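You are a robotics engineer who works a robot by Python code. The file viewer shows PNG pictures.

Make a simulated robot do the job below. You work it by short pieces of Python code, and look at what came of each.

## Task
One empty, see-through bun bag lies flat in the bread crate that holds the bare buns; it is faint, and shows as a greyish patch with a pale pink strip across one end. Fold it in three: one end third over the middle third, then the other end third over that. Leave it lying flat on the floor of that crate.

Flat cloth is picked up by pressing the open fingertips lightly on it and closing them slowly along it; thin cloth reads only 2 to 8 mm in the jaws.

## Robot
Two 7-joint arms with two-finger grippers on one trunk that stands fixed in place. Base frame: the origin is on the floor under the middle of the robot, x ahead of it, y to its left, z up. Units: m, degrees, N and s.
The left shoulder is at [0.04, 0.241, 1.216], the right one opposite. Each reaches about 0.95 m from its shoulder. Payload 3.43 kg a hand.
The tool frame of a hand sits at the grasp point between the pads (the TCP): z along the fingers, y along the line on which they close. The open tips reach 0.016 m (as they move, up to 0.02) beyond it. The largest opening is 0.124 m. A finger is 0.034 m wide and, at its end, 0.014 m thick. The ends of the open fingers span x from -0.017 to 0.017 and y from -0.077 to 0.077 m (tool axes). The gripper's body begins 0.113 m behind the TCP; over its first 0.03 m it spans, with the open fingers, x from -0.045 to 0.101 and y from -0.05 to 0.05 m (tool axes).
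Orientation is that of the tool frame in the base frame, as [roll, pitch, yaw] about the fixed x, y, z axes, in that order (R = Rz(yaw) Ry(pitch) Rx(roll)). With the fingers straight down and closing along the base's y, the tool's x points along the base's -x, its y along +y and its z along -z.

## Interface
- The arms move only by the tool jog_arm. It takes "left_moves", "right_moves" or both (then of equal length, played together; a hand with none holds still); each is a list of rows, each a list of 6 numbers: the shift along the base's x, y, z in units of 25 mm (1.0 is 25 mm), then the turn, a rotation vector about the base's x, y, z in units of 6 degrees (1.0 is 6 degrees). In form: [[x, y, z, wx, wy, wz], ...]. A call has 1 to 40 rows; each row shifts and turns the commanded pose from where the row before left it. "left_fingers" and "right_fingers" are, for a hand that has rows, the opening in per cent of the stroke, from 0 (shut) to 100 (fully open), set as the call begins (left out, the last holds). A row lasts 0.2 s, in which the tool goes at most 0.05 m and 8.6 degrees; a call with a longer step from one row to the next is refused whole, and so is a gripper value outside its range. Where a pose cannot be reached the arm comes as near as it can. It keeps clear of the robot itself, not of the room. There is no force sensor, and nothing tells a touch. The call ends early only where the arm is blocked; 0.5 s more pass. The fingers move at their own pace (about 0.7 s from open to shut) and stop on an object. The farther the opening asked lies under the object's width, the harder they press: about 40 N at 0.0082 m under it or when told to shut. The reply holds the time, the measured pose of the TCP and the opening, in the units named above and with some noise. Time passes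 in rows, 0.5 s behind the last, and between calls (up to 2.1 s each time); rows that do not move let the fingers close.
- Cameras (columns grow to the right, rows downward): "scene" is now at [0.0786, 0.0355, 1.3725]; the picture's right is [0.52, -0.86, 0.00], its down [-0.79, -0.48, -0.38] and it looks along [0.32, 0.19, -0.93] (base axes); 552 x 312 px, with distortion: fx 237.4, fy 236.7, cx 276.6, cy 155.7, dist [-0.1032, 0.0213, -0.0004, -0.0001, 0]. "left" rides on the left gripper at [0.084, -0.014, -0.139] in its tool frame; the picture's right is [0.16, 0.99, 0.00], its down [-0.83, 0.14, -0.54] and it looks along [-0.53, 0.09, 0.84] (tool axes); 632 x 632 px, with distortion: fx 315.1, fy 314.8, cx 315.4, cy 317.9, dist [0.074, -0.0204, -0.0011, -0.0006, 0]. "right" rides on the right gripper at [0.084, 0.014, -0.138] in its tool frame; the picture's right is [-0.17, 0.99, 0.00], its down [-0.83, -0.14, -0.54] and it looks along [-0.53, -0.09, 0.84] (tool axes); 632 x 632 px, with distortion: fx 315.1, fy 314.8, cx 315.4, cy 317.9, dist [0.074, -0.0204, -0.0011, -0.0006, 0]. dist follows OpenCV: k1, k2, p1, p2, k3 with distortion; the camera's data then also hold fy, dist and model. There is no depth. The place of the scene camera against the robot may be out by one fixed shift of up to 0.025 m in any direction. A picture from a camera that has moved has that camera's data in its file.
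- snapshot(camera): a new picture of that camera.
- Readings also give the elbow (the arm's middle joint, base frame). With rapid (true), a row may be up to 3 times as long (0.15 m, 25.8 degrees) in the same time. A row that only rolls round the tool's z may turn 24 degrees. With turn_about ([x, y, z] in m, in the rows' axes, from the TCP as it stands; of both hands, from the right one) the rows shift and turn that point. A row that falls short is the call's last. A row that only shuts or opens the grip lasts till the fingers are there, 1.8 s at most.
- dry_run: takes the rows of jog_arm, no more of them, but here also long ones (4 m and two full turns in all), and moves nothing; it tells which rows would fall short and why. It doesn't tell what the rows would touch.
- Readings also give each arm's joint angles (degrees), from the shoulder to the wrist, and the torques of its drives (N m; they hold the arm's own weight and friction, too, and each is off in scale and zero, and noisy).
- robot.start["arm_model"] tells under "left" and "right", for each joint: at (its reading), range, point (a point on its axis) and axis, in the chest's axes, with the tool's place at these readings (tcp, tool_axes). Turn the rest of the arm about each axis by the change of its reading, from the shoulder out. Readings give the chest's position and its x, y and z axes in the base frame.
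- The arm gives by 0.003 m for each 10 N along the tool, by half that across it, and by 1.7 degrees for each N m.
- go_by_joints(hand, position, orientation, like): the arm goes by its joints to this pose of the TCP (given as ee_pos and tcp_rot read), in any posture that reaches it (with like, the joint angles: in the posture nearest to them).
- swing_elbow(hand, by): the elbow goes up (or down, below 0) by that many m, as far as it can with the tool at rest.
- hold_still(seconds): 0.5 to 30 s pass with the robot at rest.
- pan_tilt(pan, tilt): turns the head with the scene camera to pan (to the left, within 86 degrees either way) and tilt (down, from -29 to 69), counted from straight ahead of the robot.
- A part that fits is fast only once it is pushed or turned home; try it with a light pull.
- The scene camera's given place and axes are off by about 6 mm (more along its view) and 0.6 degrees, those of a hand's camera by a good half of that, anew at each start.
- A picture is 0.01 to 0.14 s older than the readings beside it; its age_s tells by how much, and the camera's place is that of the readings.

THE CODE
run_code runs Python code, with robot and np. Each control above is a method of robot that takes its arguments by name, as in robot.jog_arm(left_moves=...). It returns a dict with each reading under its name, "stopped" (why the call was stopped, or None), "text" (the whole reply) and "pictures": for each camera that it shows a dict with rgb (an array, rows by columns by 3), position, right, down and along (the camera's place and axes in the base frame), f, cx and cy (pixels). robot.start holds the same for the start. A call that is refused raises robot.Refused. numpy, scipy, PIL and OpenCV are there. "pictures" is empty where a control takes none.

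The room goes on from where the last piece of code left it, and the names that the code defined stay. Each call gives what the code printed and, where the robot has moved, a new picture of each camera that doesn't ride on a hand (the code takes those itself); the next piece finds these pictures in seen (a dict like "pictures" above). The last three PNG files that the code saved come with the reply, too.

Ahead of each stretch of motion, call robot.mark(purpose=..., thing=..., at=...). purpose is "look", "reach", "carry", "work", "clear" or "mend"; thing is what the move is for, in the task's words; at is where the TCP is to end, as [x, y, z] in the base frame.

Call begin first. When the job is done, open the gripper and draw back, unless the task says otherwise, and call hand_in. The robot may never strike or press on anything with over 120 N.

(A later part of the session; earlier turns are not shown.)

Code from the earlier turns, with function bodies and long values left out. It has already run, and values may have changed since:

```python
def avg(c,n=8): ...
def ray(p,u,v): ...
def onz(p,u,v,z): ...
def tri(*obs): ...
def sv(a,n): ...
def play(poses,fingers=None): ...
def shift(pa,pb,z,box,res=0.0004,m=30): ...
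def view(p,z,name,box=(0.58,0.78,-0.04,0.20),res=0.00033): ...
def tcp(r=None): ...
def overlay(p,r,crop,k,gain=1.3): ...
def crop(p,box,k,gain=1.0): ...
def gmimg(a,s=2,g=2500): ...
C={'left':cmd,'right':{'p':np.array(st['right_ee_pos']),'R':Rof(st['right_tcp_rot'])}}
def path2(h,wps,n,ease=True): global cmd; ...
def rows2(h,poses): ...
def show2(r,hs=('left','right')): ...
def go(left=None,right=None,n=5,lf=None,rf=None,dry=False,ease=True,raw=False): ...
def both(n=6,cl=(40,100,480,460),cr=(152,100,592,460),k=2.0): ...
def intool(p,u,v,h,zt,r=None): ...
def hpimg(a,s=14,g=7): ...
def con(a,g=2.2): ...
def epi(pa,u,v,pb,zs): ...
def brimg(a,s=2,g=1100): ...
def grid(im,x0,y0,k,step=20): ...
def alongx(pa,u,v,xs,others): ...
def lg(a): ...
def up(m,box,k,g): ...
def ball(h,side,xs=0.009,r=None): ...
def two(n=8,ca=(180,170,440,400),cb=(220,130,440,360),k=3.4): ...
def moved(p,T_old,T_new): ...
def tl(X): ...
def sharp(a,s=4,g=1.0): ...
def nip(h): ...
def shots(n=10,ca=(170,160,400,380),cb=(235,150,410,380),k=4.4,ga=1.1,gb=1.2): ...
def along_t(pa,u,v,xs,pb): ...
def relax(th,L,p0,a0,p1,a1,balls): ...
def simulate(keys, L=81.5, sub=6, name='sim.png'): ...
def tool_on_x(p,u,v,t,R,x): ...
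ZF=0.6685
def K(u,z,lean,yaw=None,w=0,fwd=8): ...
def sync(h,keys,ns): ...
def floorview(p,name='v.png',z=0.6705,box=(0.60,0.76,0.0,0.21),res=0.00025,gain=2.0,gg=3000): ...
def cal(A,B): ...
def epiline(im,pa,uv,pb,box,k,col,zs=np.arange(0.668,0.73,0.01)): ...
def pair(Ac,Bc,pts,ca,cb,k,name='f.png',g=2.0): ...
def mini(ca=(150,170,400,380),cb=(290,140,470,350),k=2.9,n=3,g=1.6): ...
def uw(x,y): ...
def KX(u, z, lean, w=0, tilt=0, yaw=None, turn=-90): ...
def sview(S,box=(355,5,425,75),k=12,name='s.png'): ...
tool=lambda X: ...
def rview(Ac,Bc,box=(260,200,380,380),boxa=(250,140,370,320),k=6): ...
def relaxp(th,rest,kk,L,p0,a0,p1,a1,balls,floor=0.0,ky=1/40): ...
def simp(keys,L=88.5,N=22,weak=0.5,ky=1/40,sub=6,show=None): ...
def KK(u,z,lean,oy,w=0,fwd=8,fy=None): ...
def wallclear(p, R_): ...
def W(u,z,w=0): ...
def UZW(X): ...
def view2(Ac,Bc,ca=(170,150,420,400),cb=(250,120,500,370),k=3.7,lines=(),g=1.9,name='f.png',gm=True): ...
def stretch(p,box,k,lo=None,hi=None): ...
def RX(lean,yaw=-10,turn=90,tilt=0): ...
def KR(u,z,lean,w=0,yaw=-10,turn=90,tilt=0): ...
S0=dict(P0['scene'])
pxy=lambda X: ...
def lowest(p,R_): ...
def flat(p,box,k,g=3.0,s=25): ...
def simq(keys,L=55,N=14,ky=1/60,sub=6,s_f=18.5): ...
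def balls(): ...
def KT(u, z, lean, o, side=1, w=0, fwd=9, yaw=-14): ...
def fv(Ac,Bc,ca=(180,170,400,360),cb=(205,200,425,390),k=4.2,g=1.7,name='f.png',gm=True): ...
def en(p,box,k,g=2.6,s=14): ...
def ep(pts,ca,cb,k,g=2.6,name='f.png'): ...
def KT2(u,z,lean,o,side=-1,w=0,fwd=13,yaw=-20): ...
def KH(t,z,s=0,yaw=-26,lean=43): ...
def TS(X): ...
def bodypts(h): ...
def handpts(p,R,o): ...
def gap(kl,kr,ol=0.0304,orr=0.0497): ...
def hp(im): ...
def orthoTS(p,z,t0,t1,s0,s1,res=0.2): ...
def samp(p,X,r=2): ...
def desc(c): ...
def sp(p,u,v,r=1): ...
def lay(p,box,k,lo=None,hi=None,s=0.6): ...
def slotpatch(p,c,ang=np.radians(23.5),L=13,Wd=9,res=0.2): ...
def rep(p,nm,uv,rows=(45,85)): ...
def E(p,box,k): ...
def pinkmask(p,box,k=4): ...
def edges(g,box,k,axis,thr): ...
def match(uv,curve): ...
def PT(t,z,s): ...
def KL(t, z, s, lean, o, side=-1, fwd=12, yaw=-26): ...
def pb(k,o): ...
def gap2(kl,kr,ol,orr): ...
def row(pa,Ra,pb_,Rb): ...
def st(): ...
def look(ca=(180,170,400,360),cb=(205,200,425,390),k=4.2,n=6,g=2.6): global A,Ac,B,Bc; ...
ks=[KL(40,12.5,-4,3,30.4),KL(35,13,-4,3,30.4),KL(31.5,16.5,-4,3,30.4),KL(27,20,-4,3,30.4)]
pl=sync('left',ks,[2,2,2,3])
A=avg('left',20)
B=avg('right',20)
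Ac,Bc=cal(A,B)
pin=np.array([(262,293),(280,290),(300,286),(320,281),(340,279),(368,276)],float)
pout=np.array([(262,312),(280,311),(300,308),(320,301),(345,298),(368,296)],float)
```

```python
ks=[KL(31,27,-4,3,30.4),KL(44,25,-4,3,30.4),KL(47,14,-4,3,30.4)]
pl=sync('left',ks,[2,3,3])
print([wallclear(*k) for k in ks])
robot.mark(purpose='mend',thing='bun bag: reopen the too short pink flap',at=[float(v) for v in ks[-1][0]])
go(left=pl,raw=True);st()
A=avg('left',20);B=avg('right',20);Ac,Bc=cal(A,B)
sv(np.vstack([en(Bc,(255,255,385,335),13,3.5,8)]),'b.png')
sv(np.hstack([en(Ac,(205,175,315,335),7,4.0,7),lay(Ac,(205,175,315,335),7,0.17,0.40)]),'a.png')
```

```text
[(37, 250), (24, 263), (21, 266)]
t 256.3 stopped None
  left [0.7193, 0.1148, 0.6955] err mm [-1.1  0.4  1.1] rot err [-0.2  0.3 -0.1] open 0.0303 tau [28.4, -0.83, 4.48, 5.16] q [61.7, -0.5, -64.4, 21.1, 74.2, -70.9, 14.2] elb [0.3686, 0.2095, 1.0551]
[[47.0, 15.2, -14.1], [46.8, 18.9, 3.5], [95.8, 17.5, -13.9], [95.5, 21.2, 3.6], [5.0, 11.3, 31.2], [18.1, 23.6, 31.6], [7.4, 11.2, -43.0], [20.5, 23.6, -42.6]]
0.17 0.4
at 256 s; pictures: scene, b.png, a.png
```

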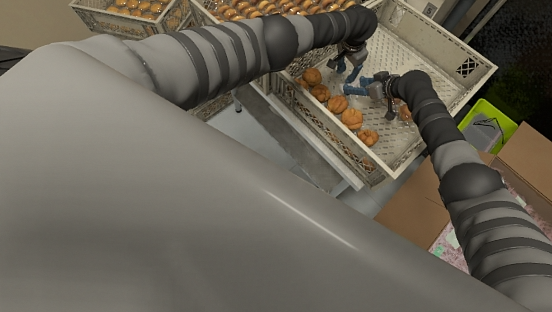

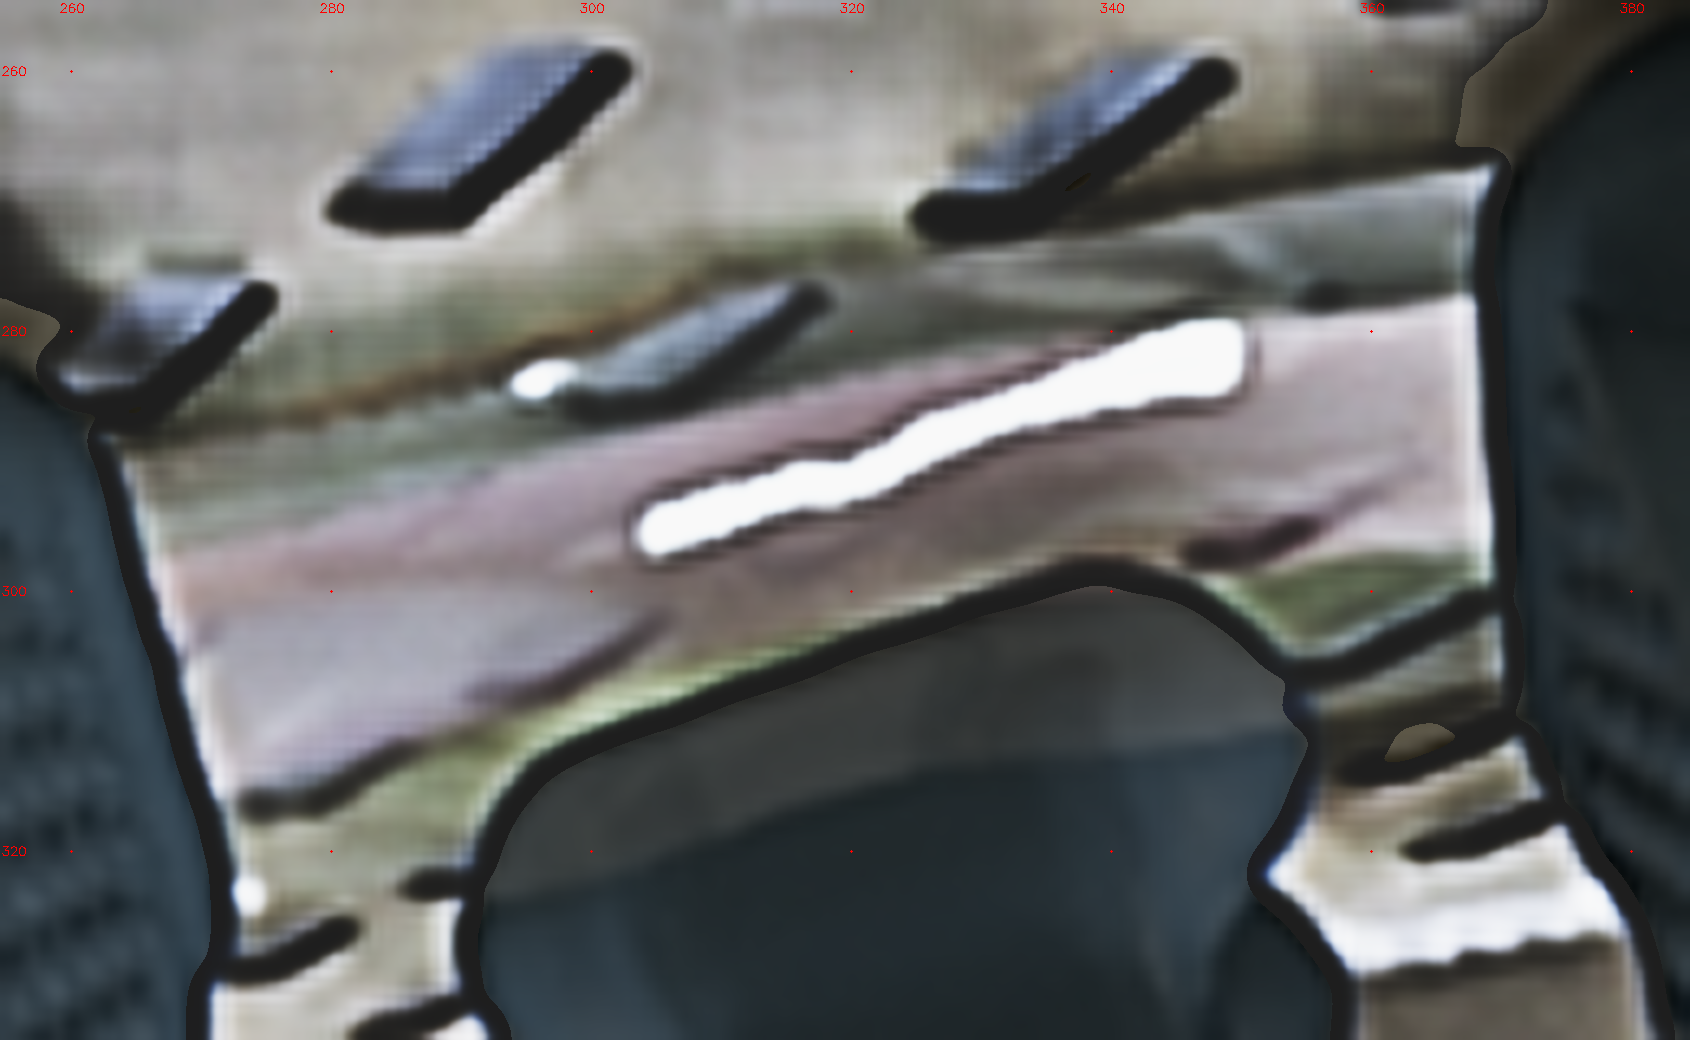

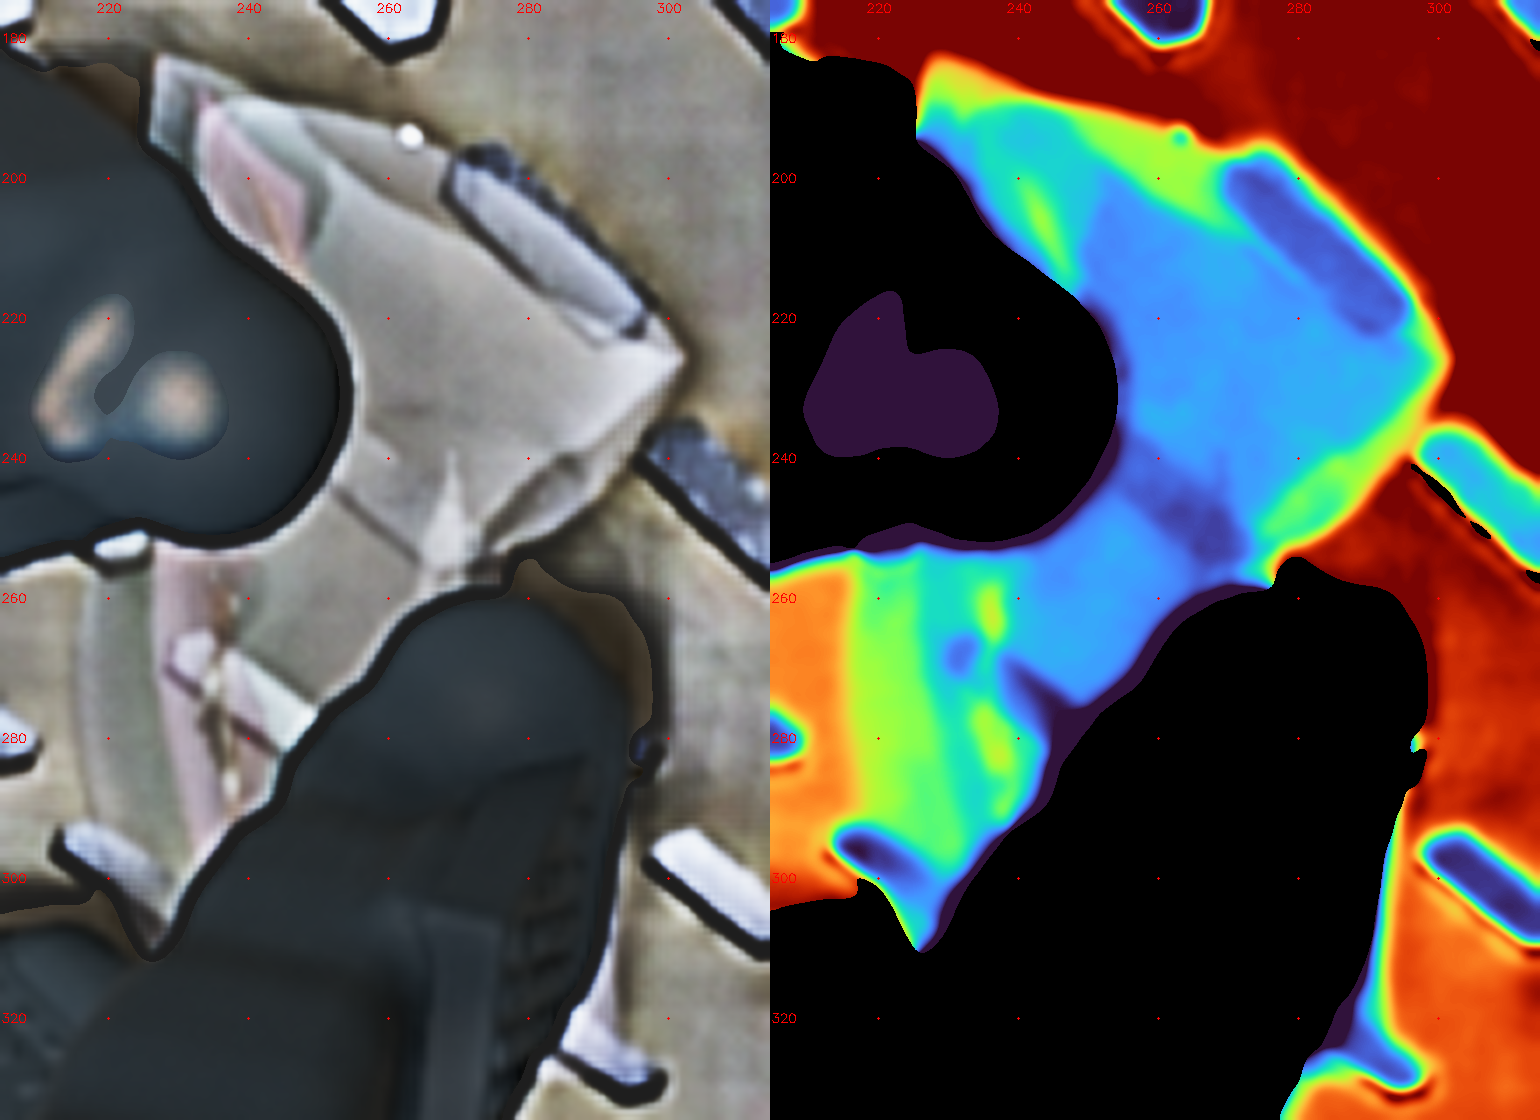

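```python
o_=1.3
ks=[KL(55,15.5,-2,3,o_),KL(34,14.5,0.5,2,o_),KL(25,14,0.5,-2,o_),KL(43.5,5.5,0.5,-8,o_,side=1)]
pl=sync('left',ks,[3,4,3,3])
print([gap2(a,(C['right']['p'],C['right']['R']),o_,56) for a in ks],[wallclear(*k) for k in ks],pb(ks[-1],o_))
t=go(left=pl,raw=True,dry=True)
if 'every row' in t:
    robot.mark(purpose='mend',thing='bun bag: reopen the too short pink flap',at=[float(v) for v in ks[-1][0]])
    go(left=pl,raw=True,lf=1);st();look(ca=(220,170,440,360))
```

```text
['fingers 14.4 body 35.2', 'fingers 3.2 body 16.5', 'fingers 3.0 body 16.5', 'fingers 3.2 body 27.8'] [(27, 259), (47, 240), (47, 241), (36, 253)] [[23.5, 8.3, -8.3], [24.1, 12.0, 9.3], [43.2, 5.5, -8.3], [43.8, 9.2, 9.3]]
every row is in reach
t 259.4 stopped None
  left [0.7055, 0.0792, 0.6922] err mm [-3.1 -0.7  6.2] rot err [ 2.  -1.2 -0.2] open 0.0 tau [27.29, -0.4, 3.07, 5.98] q [63.0, -5.7, -58.4, 9.9, 79.8, -68.5, 4.4] elb [0.3722, 0.179, 1.0629]
[[22.5, 14.0, -10.8], [22.8, 17.8, 6.8], [41.1, 12.1, -10.8], [41.3, 15.9, 6.9], [4.8, 11.4, 31.2], [18.0, 23.7, 31.6], [7.3, 11.3, -43.1], [20.4, 23.7, -42.7]]
at 259 s; pictures: scene, f.png
```

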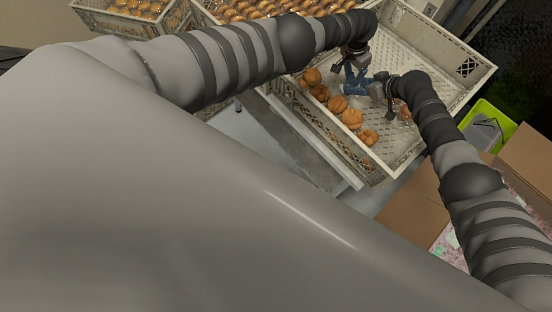

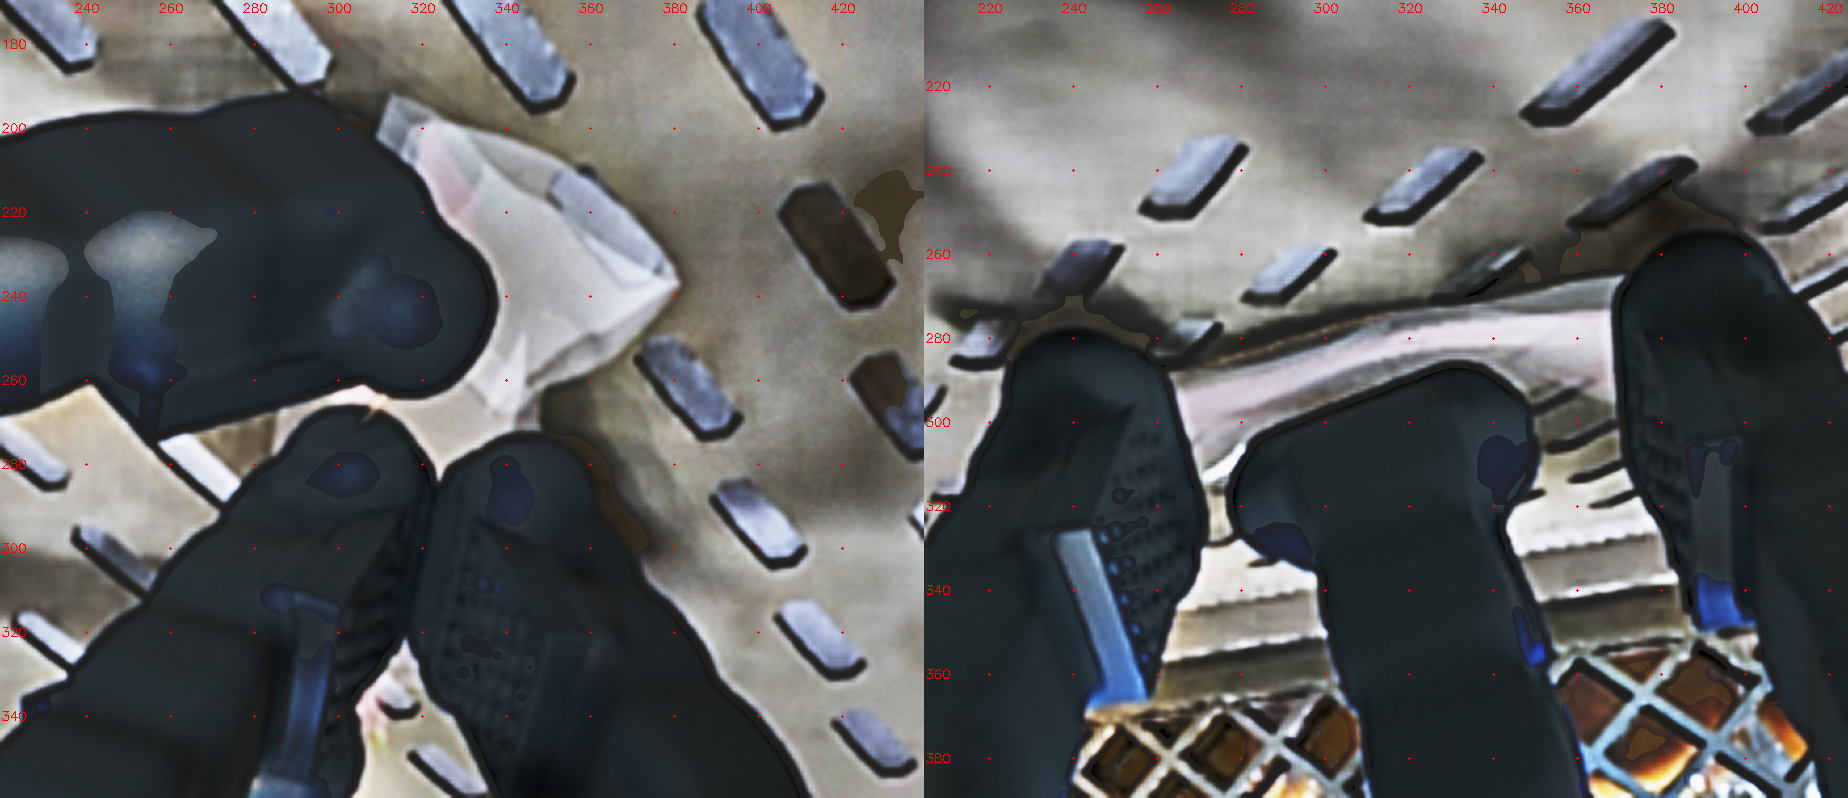

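```python
A=avg('left',20);B=avg('right',20);Ac,Bc=cal(A,B)
c=crop(Bc,(255,255,385,345),12).astype(np.float32);c=sharp(c,12,1.0)
sv(np.vstack([grid(np.clip(255*(np.clip(c,0,300)/200)**0.75,0,255),255,255,12)]),'b.png')
c=crop(Ac,(270,185,390,360),7).astype(np.float32);c=sharp(c,7,1.0)
sv(np.hstack([en(Ac,(270,185,390,360),7,4.0,7),grid(np.clip(255*(np.clip(c,0,300)/230)**0.75,0,255),270,185,7)]),'a.png')
```

```text
at 259 s; pictures: b.png, a.png
```

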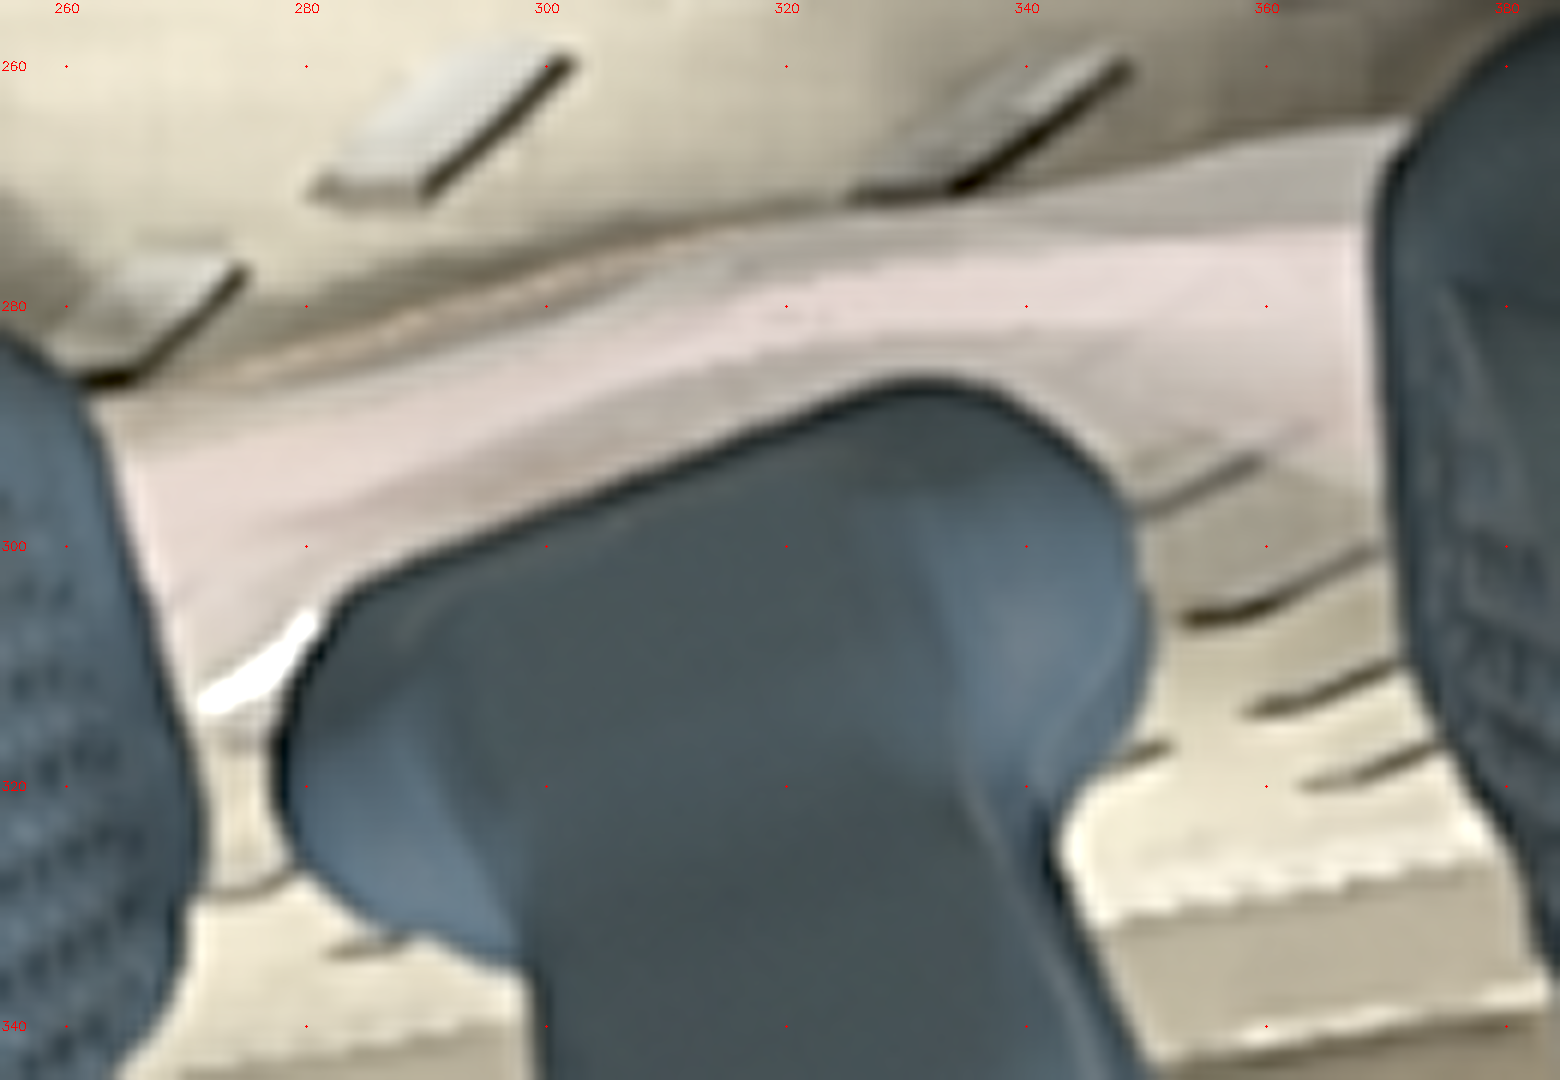

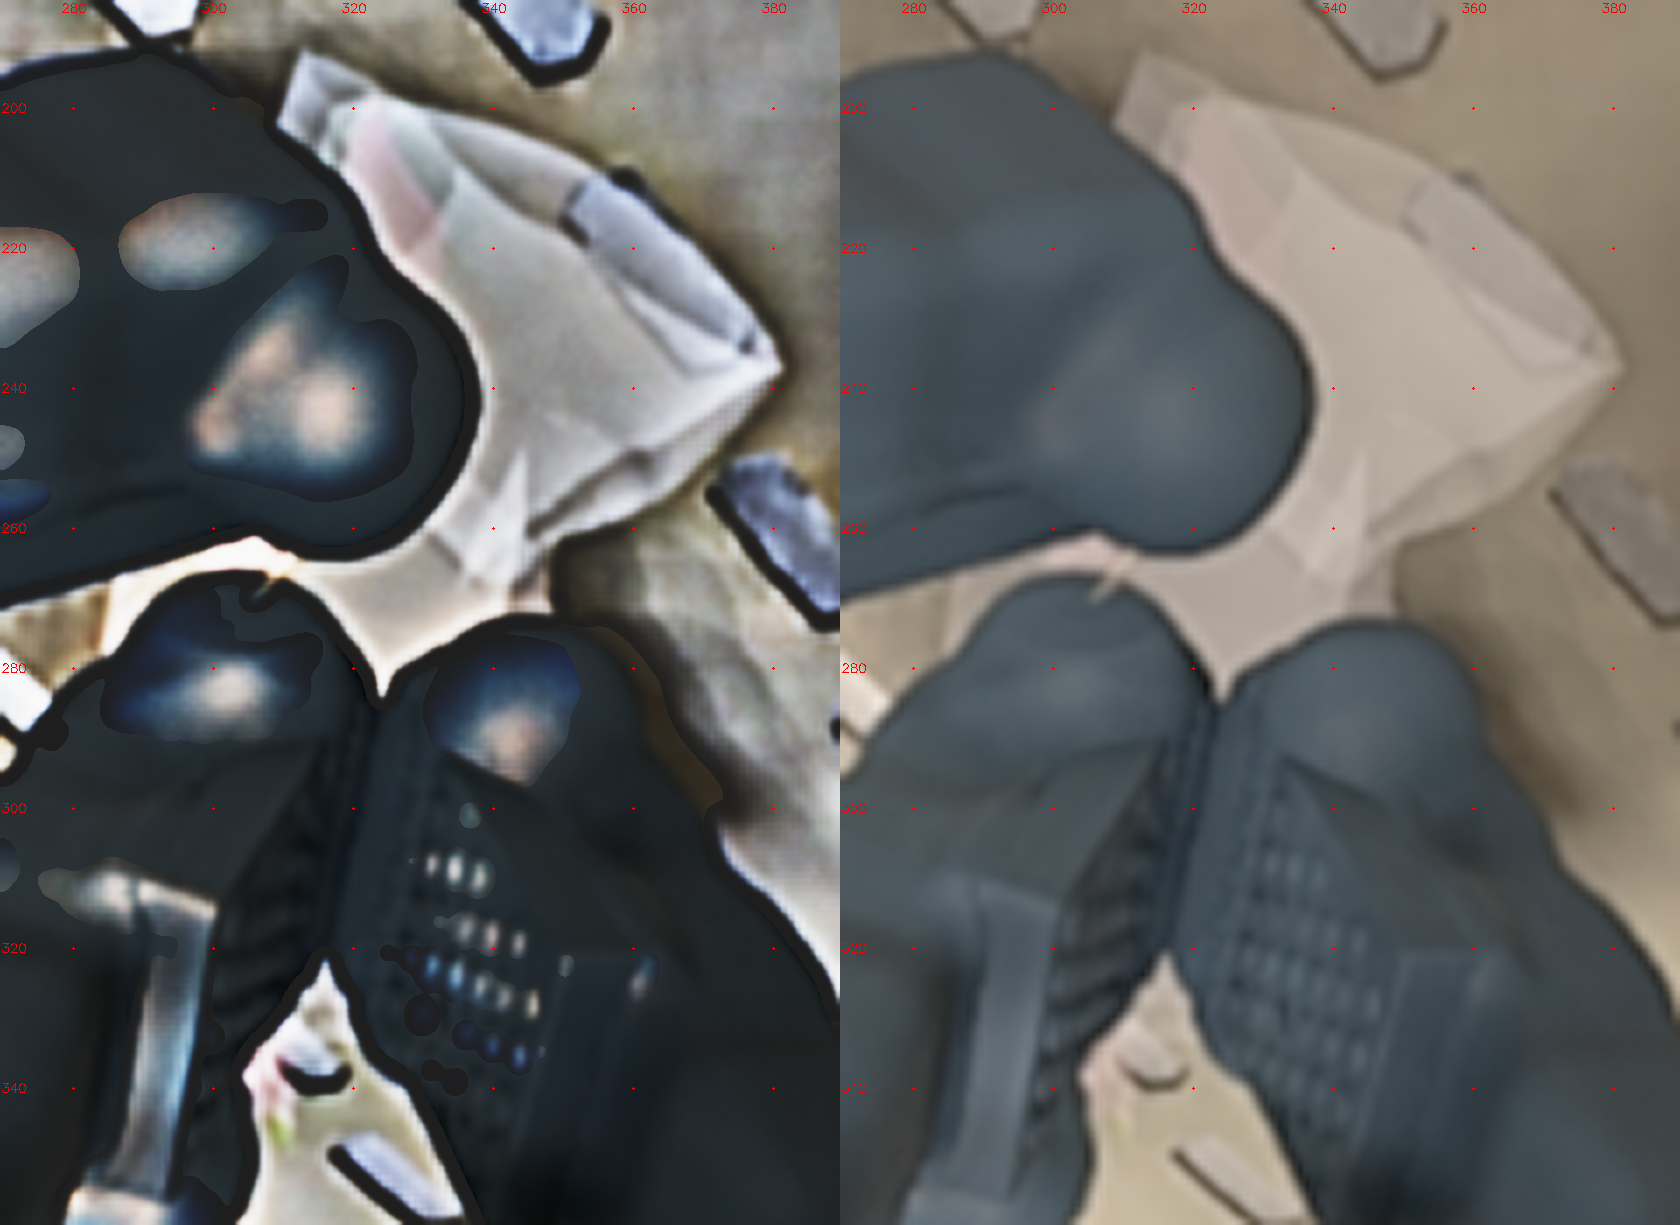

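```python
ks=[KH(12,24,s=-6,yaw=-28),KH(-8,36,s=-6,yaw=-28),KH(-28,40,s=-5,yaw=-27)]
pr=sync('right',ks,[2,3,3])
print([wallclear(*k) for k in ks],[lowest(*k) for k in ks])
t=go(right=pr,raw=True,dry=True)
if 'every row' in t:
    robot.mark(purpose='mend',thing='bun bag: reopen the too short pink flap',at=[float(v) for v in ks[-1][0]])
    go(right=pr,raw=True);st();look(ca=(220,170,440,360),cb=(205,200,425,390),n=12)
```

```text
[(184, 65), (204, 59), (225, 47)] [array([ 0.665, -0.101,  0.713]), array([ 0.656, -0.119,  0.725]), array([ 0.651, -0.138,  0.729])]
every row is in reach
t 261.8 stopped None
  right [0.6736, 0.021, 0.7139] err mm [-1.4  1.4 -1.2] rot err [ 0.4 -0.1 -0.1] open 0.0557 tau [22.71, -0.58, 5.93, 6.09] q [47.8, 12.1, -60.5, 52.8, 89.2, -49.5, -31.2] elb [0.3194, -0.2922, 0.985]
[[22.6, 14.0, -10.9], [22.9, 17.8, 6.7], [41.1, 12.1, -10.9], [41.4, 15.9, 6.7], [-34.5, 32.6, 30.0], [-21.5, 45.0, 30.3], [-33.1, 32.8, -44.2], [-20.1, 45.1, -43.9]]
at 262 s; pictures: scene, f.png
```

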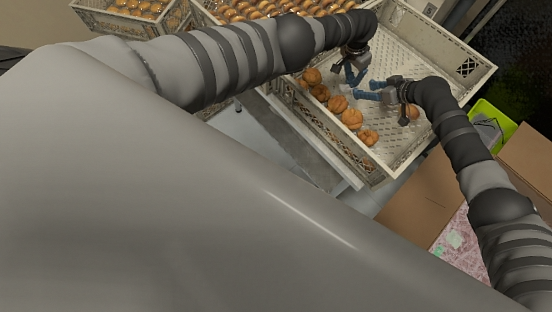

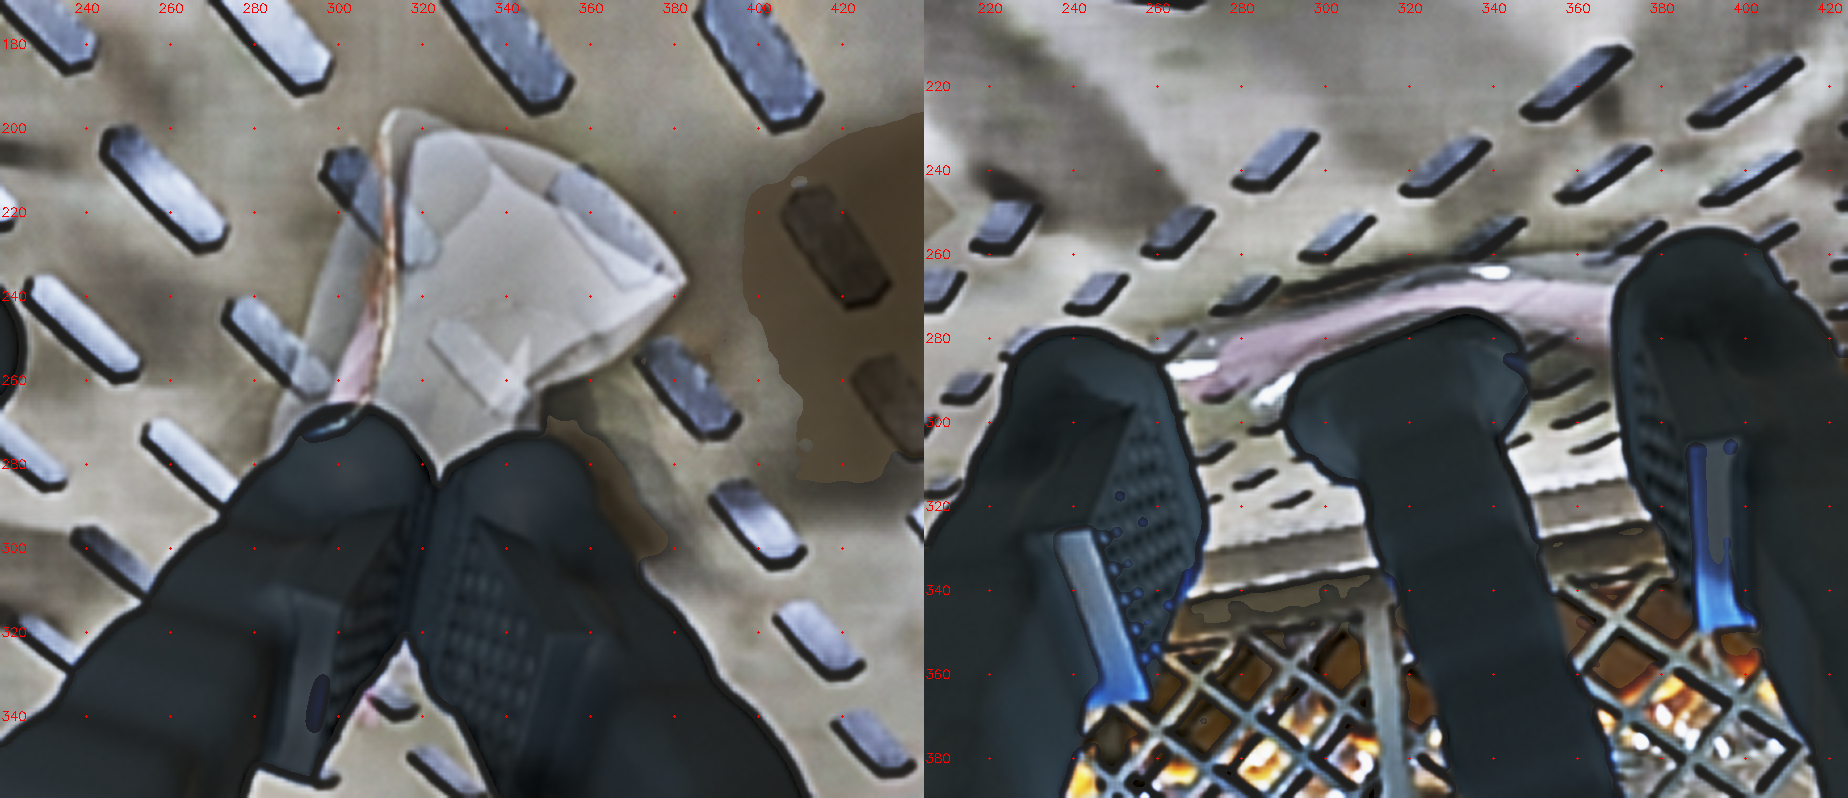

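```python
A=avg('left',24);B=avg('right',24);Ac,Bc=cal(A,B)
print(TS(Ac['position']),TS(Bc['position']))
ptsA=[(314,195),(310,203),(297,228),(291,250),(313,232),(308,258),(301,258)]
ep(ptsA,(275,185,390,290),(255,240,385,320),7.6,g=3.5)
c=crop(Bc,(255,240,385,320),13).astype(np.float32);c=sharp(c,13,1.0)
sv(grid(np.clip((c-150)*2.6+140,0,255)*0.75+0.25*np.clip(c*2.2,0,255),255,240,13),'b.png')
sv(np.hstack([lay(Ac,(275,185,390,290),8,0.17,0.40),grid(gmimg(crop(Ac,(275,185,390,290),8).astype(np.float32),5,3000),275,185,8)]),'a.png')
```

```text
[  30.8  139.9 -115. ] [-189.9   89.8  -22.9]
0.17 0.4
at 262 s; pictures: f.png, b.png, a.png
```

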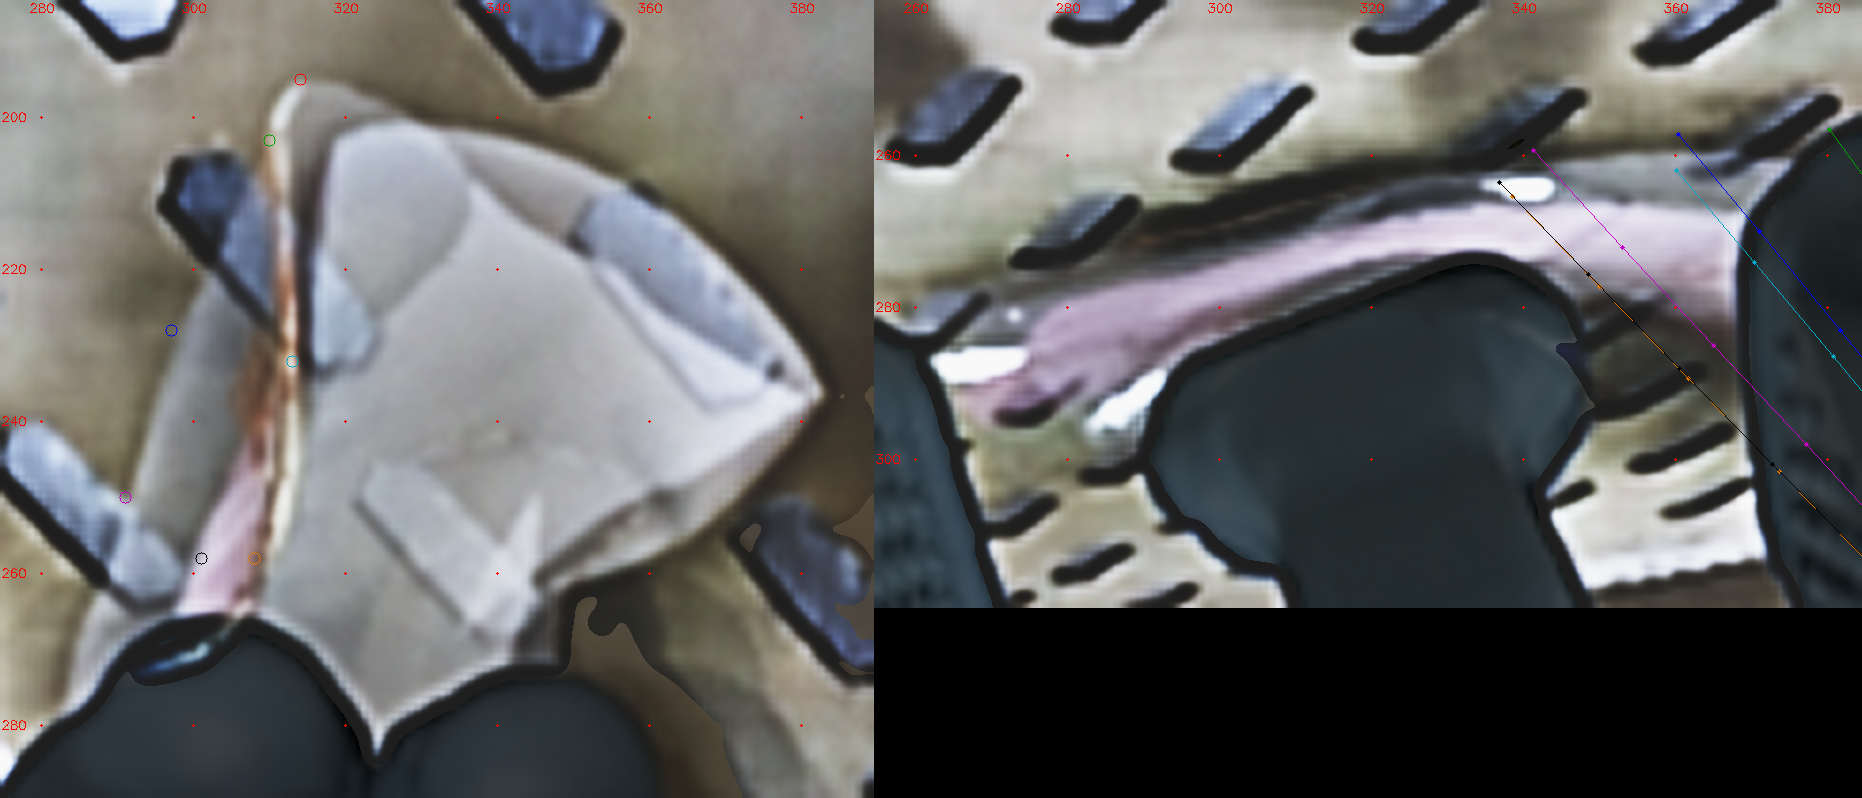

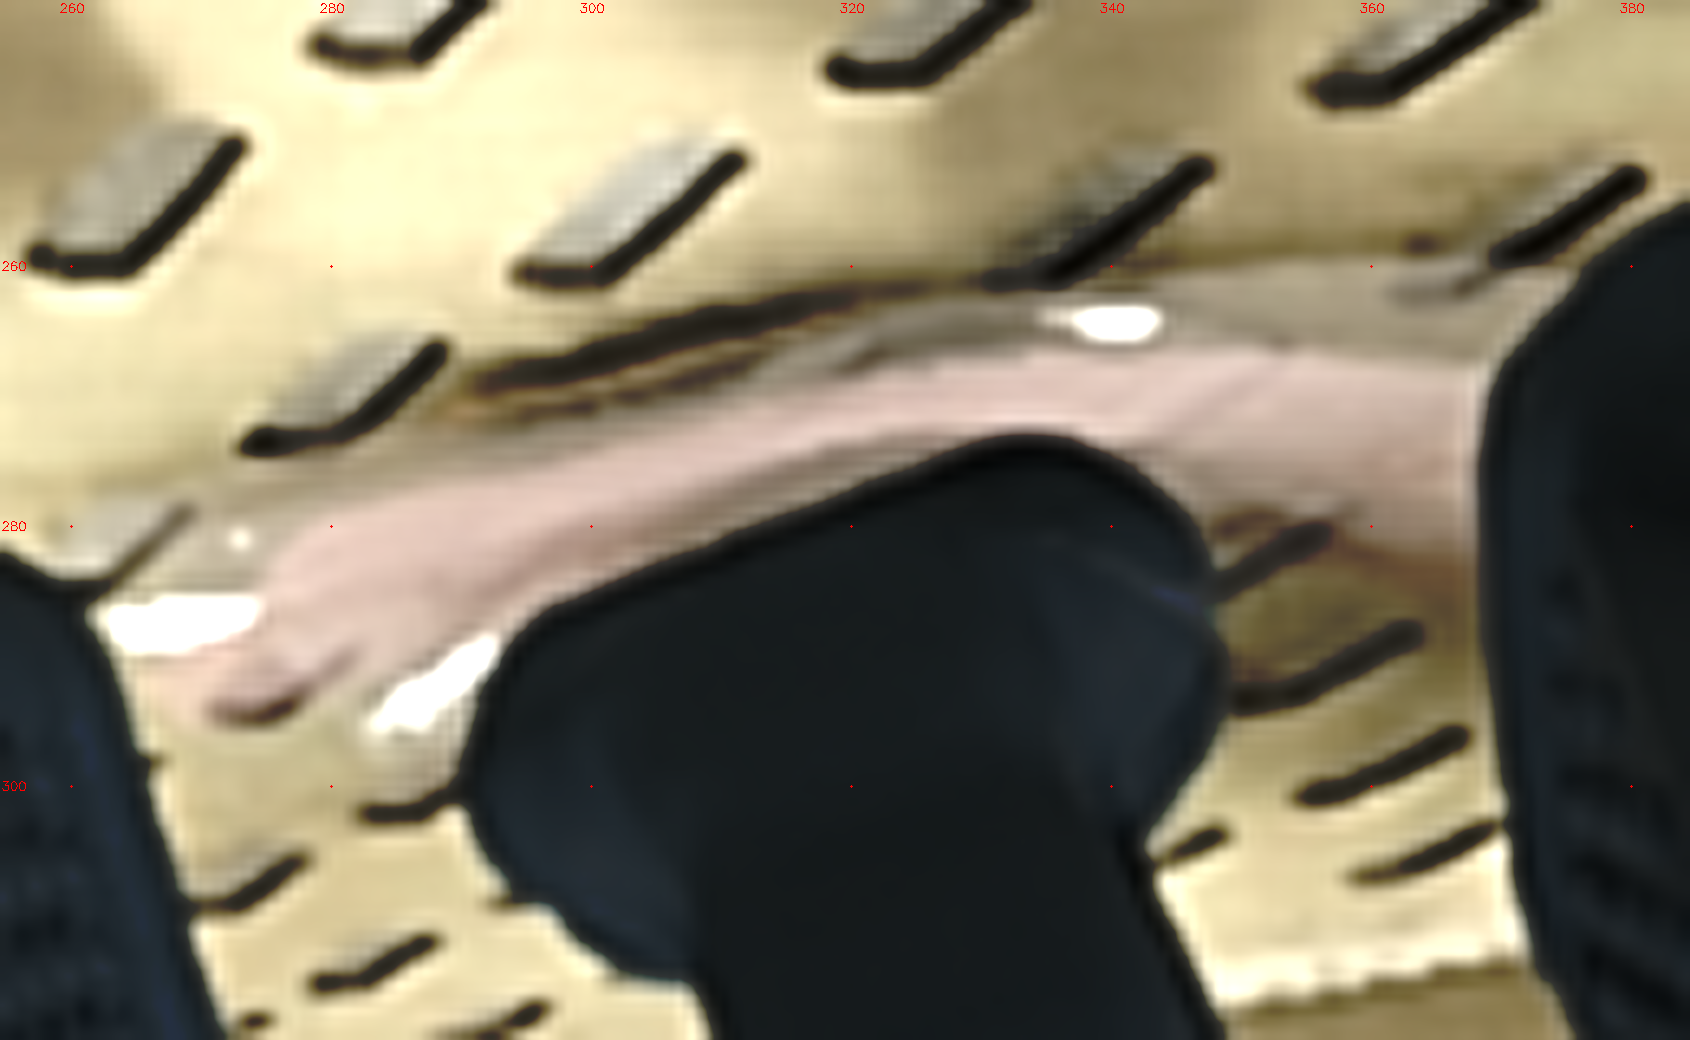

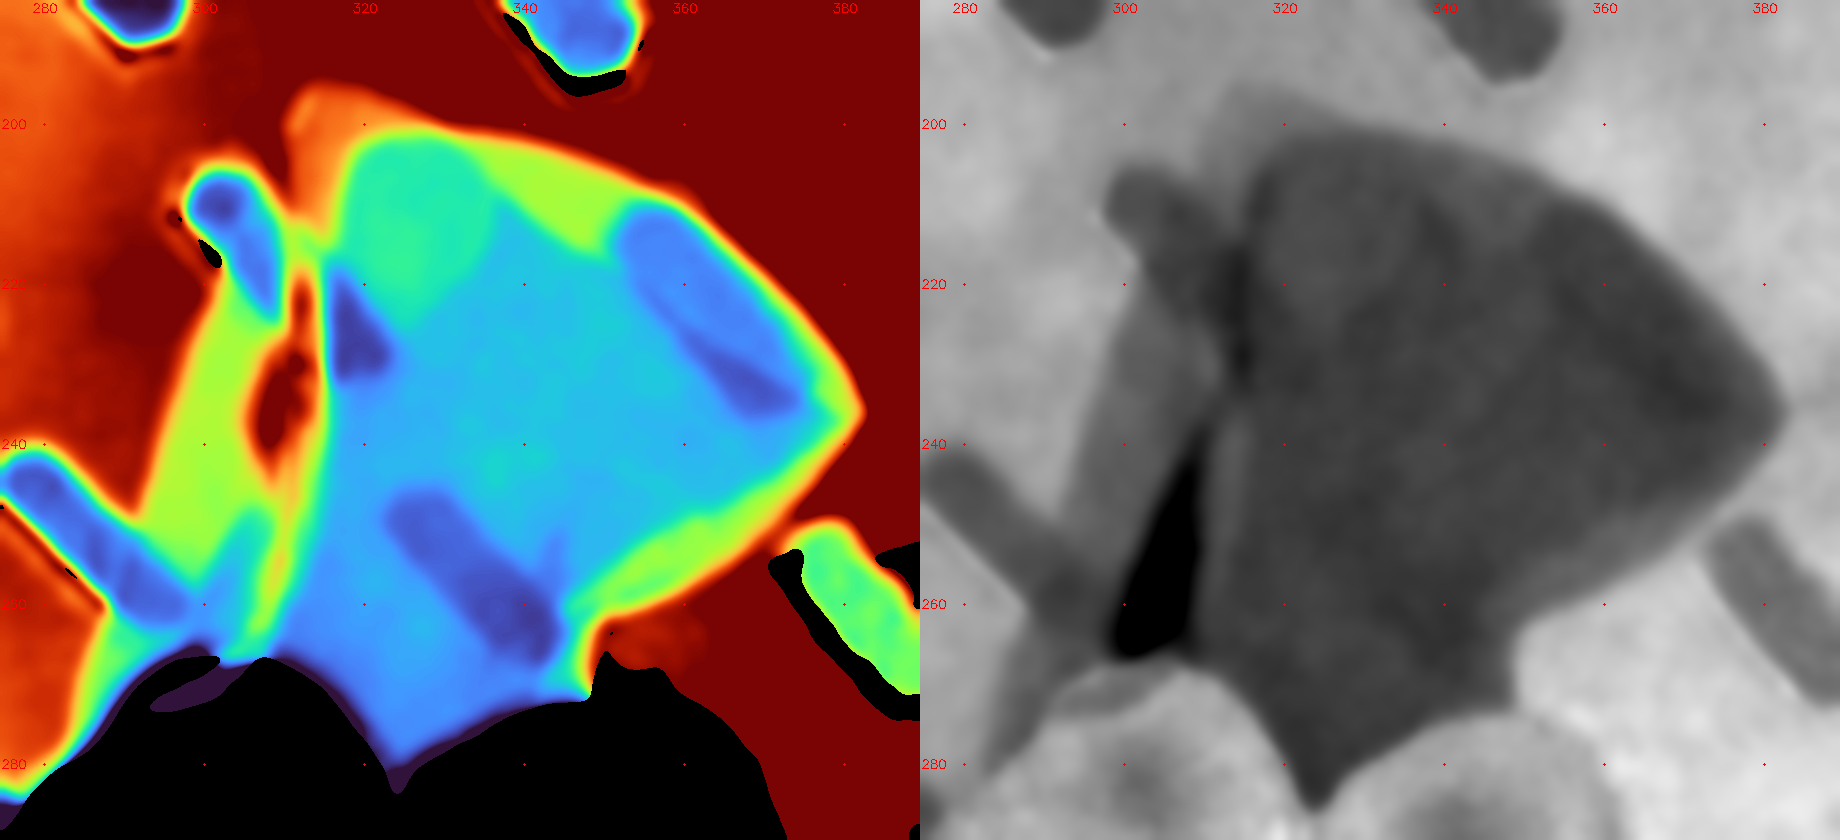

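```python
o_=24
k=KL(47,6,-1,-3.5,o_,side=1,fwd=14)
pl=sync('left',[k,k],[4,1])
print(pb(k,o_),wallclear(*k),gap2(k,(C['right']['p'],C['right']['R']),o_,56))
t=go(left=pl,raw=True,dry=True)
if 'every row' in t:
    robot.mark(purpose='mend',thing='bun bag: sweep the pink flap open',at=[float(v) for v in k[0]])
    go(left=pl,raw=True,lf=19.5);st();look(ca=(220,170,440,360),cb=(205,200,425,390),n=12)
```

```text
[[4.4, 8.6, -9.7], [4.6, 12.9, 7.7], [46.9, 6.0, -9.8], [47.1, 10.3, 7.8]] (53, 235) fingers 7.0 body 42.7
every row is in reach
t 262.9 stopped None
  left [0.6998, 0.0725, 0.6909] err mm [-3.5 -0.5  4.2] rot err [ 2. -1. -0.] open 0.0239 tau [26.55, -0.15, 5.66, 5.93] q [58.0, 2.9, -65.0, 33.7, 74.5, -72.0, 22.1] elb [0.3615, 0.2328, 1.0341]
[[2.8, 12.0, -12.7], [2.9, 16.3, 4.9], [45.3, 11.0, -12.6], [45.4, 15.4, 4.9], [-34.8, 32.9, 30.2], [-21.7, 45.3, 30.5], [-33.4, 33.1, -44.1], [-20.4, 45.4, -43.8]]
at 263 s; pictures: scene, f.png
```

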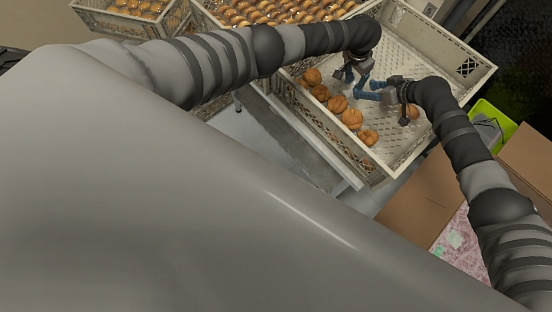

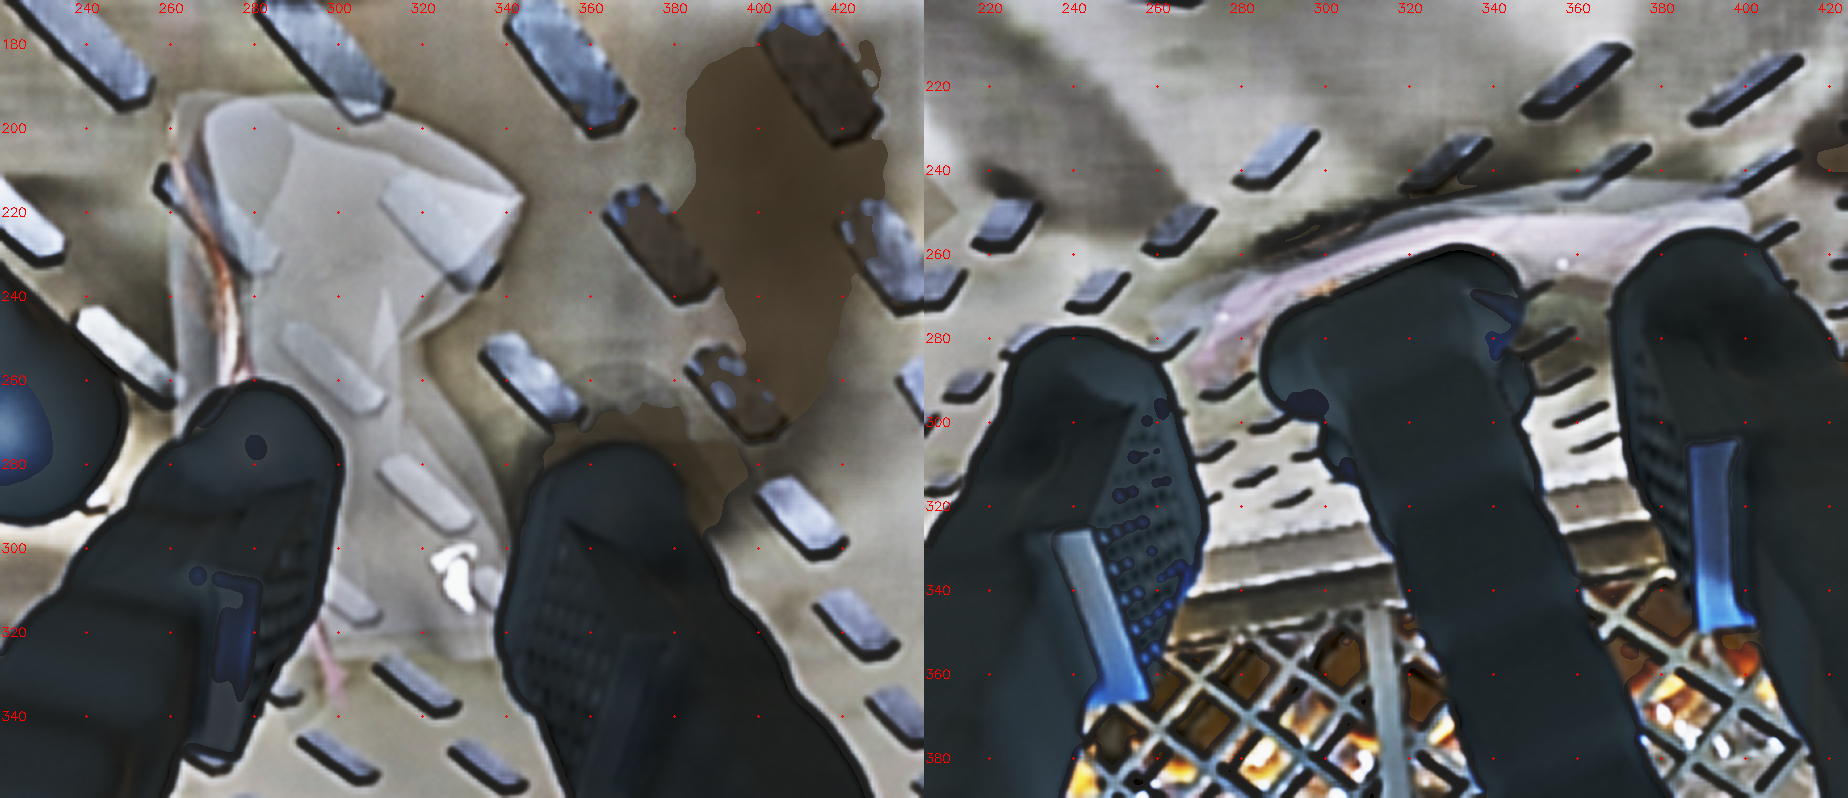

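```python
A=avg('left',20);B=avg('right',20);Ac,Bc=cal(A,B)
for nm,uv in [('hinge',(262,192)),('hinge',(260,230)),('hinge',(262,268)),('plain corner',(269,200)),('heel near',(344,217)),('heel',(333,240)),('notch',(319,251)),('heel',(333,275)),('heel',(340,295)),('heel far',(338,326)),('far side',(300,326))]: print(nm,TS(onz(Ac,*uv,ZF+0.003)))
print(TS(tri((Ac,300,336),(Bc,267,293))[0]),tri((Ac,300,336),(Bc,267,293))[1])
for uv in [(262,208),(272,235),(275,255)]: print(uv,[TS(onz(Ac,*uv,ZF+z/1000)).tolist() for z in (10,20)])
sv(np.hstack([en(Ac,(245,180,355,345),7,4.0,7),lay(Ac,(245,180,355,345),7,0.17,0.42)]),'a.png')
S1=avg('scene',6)
sv(np.hstack([crop(S0,(280,30,480,190),4.5),crop(S1,(280,30,480,190),4.5)]),'s.png')
```

```text
hinge [-10.9   3.  -52.9]
hinge [-11.5   3.  -34. ]
hinge [-10.1   3.  -11.3]
plain corner [ -7.7   3.  -49.9]
heel near [ 26.7   3.  -48.5]
heel [ 24.    3.  -35.8]
notch [ 18.2   3.  -28.1]
heel [ 28.1   3.  -14.7]
heel [34.7  3.  -1.3]
heel far [38.9  3.  24.6]
far side [15.2  3.  30.2]
[16.4 12.1 31.9] [array([-0.1,  2.9]), array([ 1.3, -2.2])]
(262, 208) [[-9.6, 10.0, -49.4], [-7.8, 20.0, -55.0]]
(272, 235) [[-4.7, 10.0, -37.0], [-3.4, 20.0, -43.7]]
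(275, 255) [[-2.7, 10.0, -26.3], [-1.5, 20.0, -33.6]]
0.17 0.42
at 263 s; pictures: a.png, s.png
```

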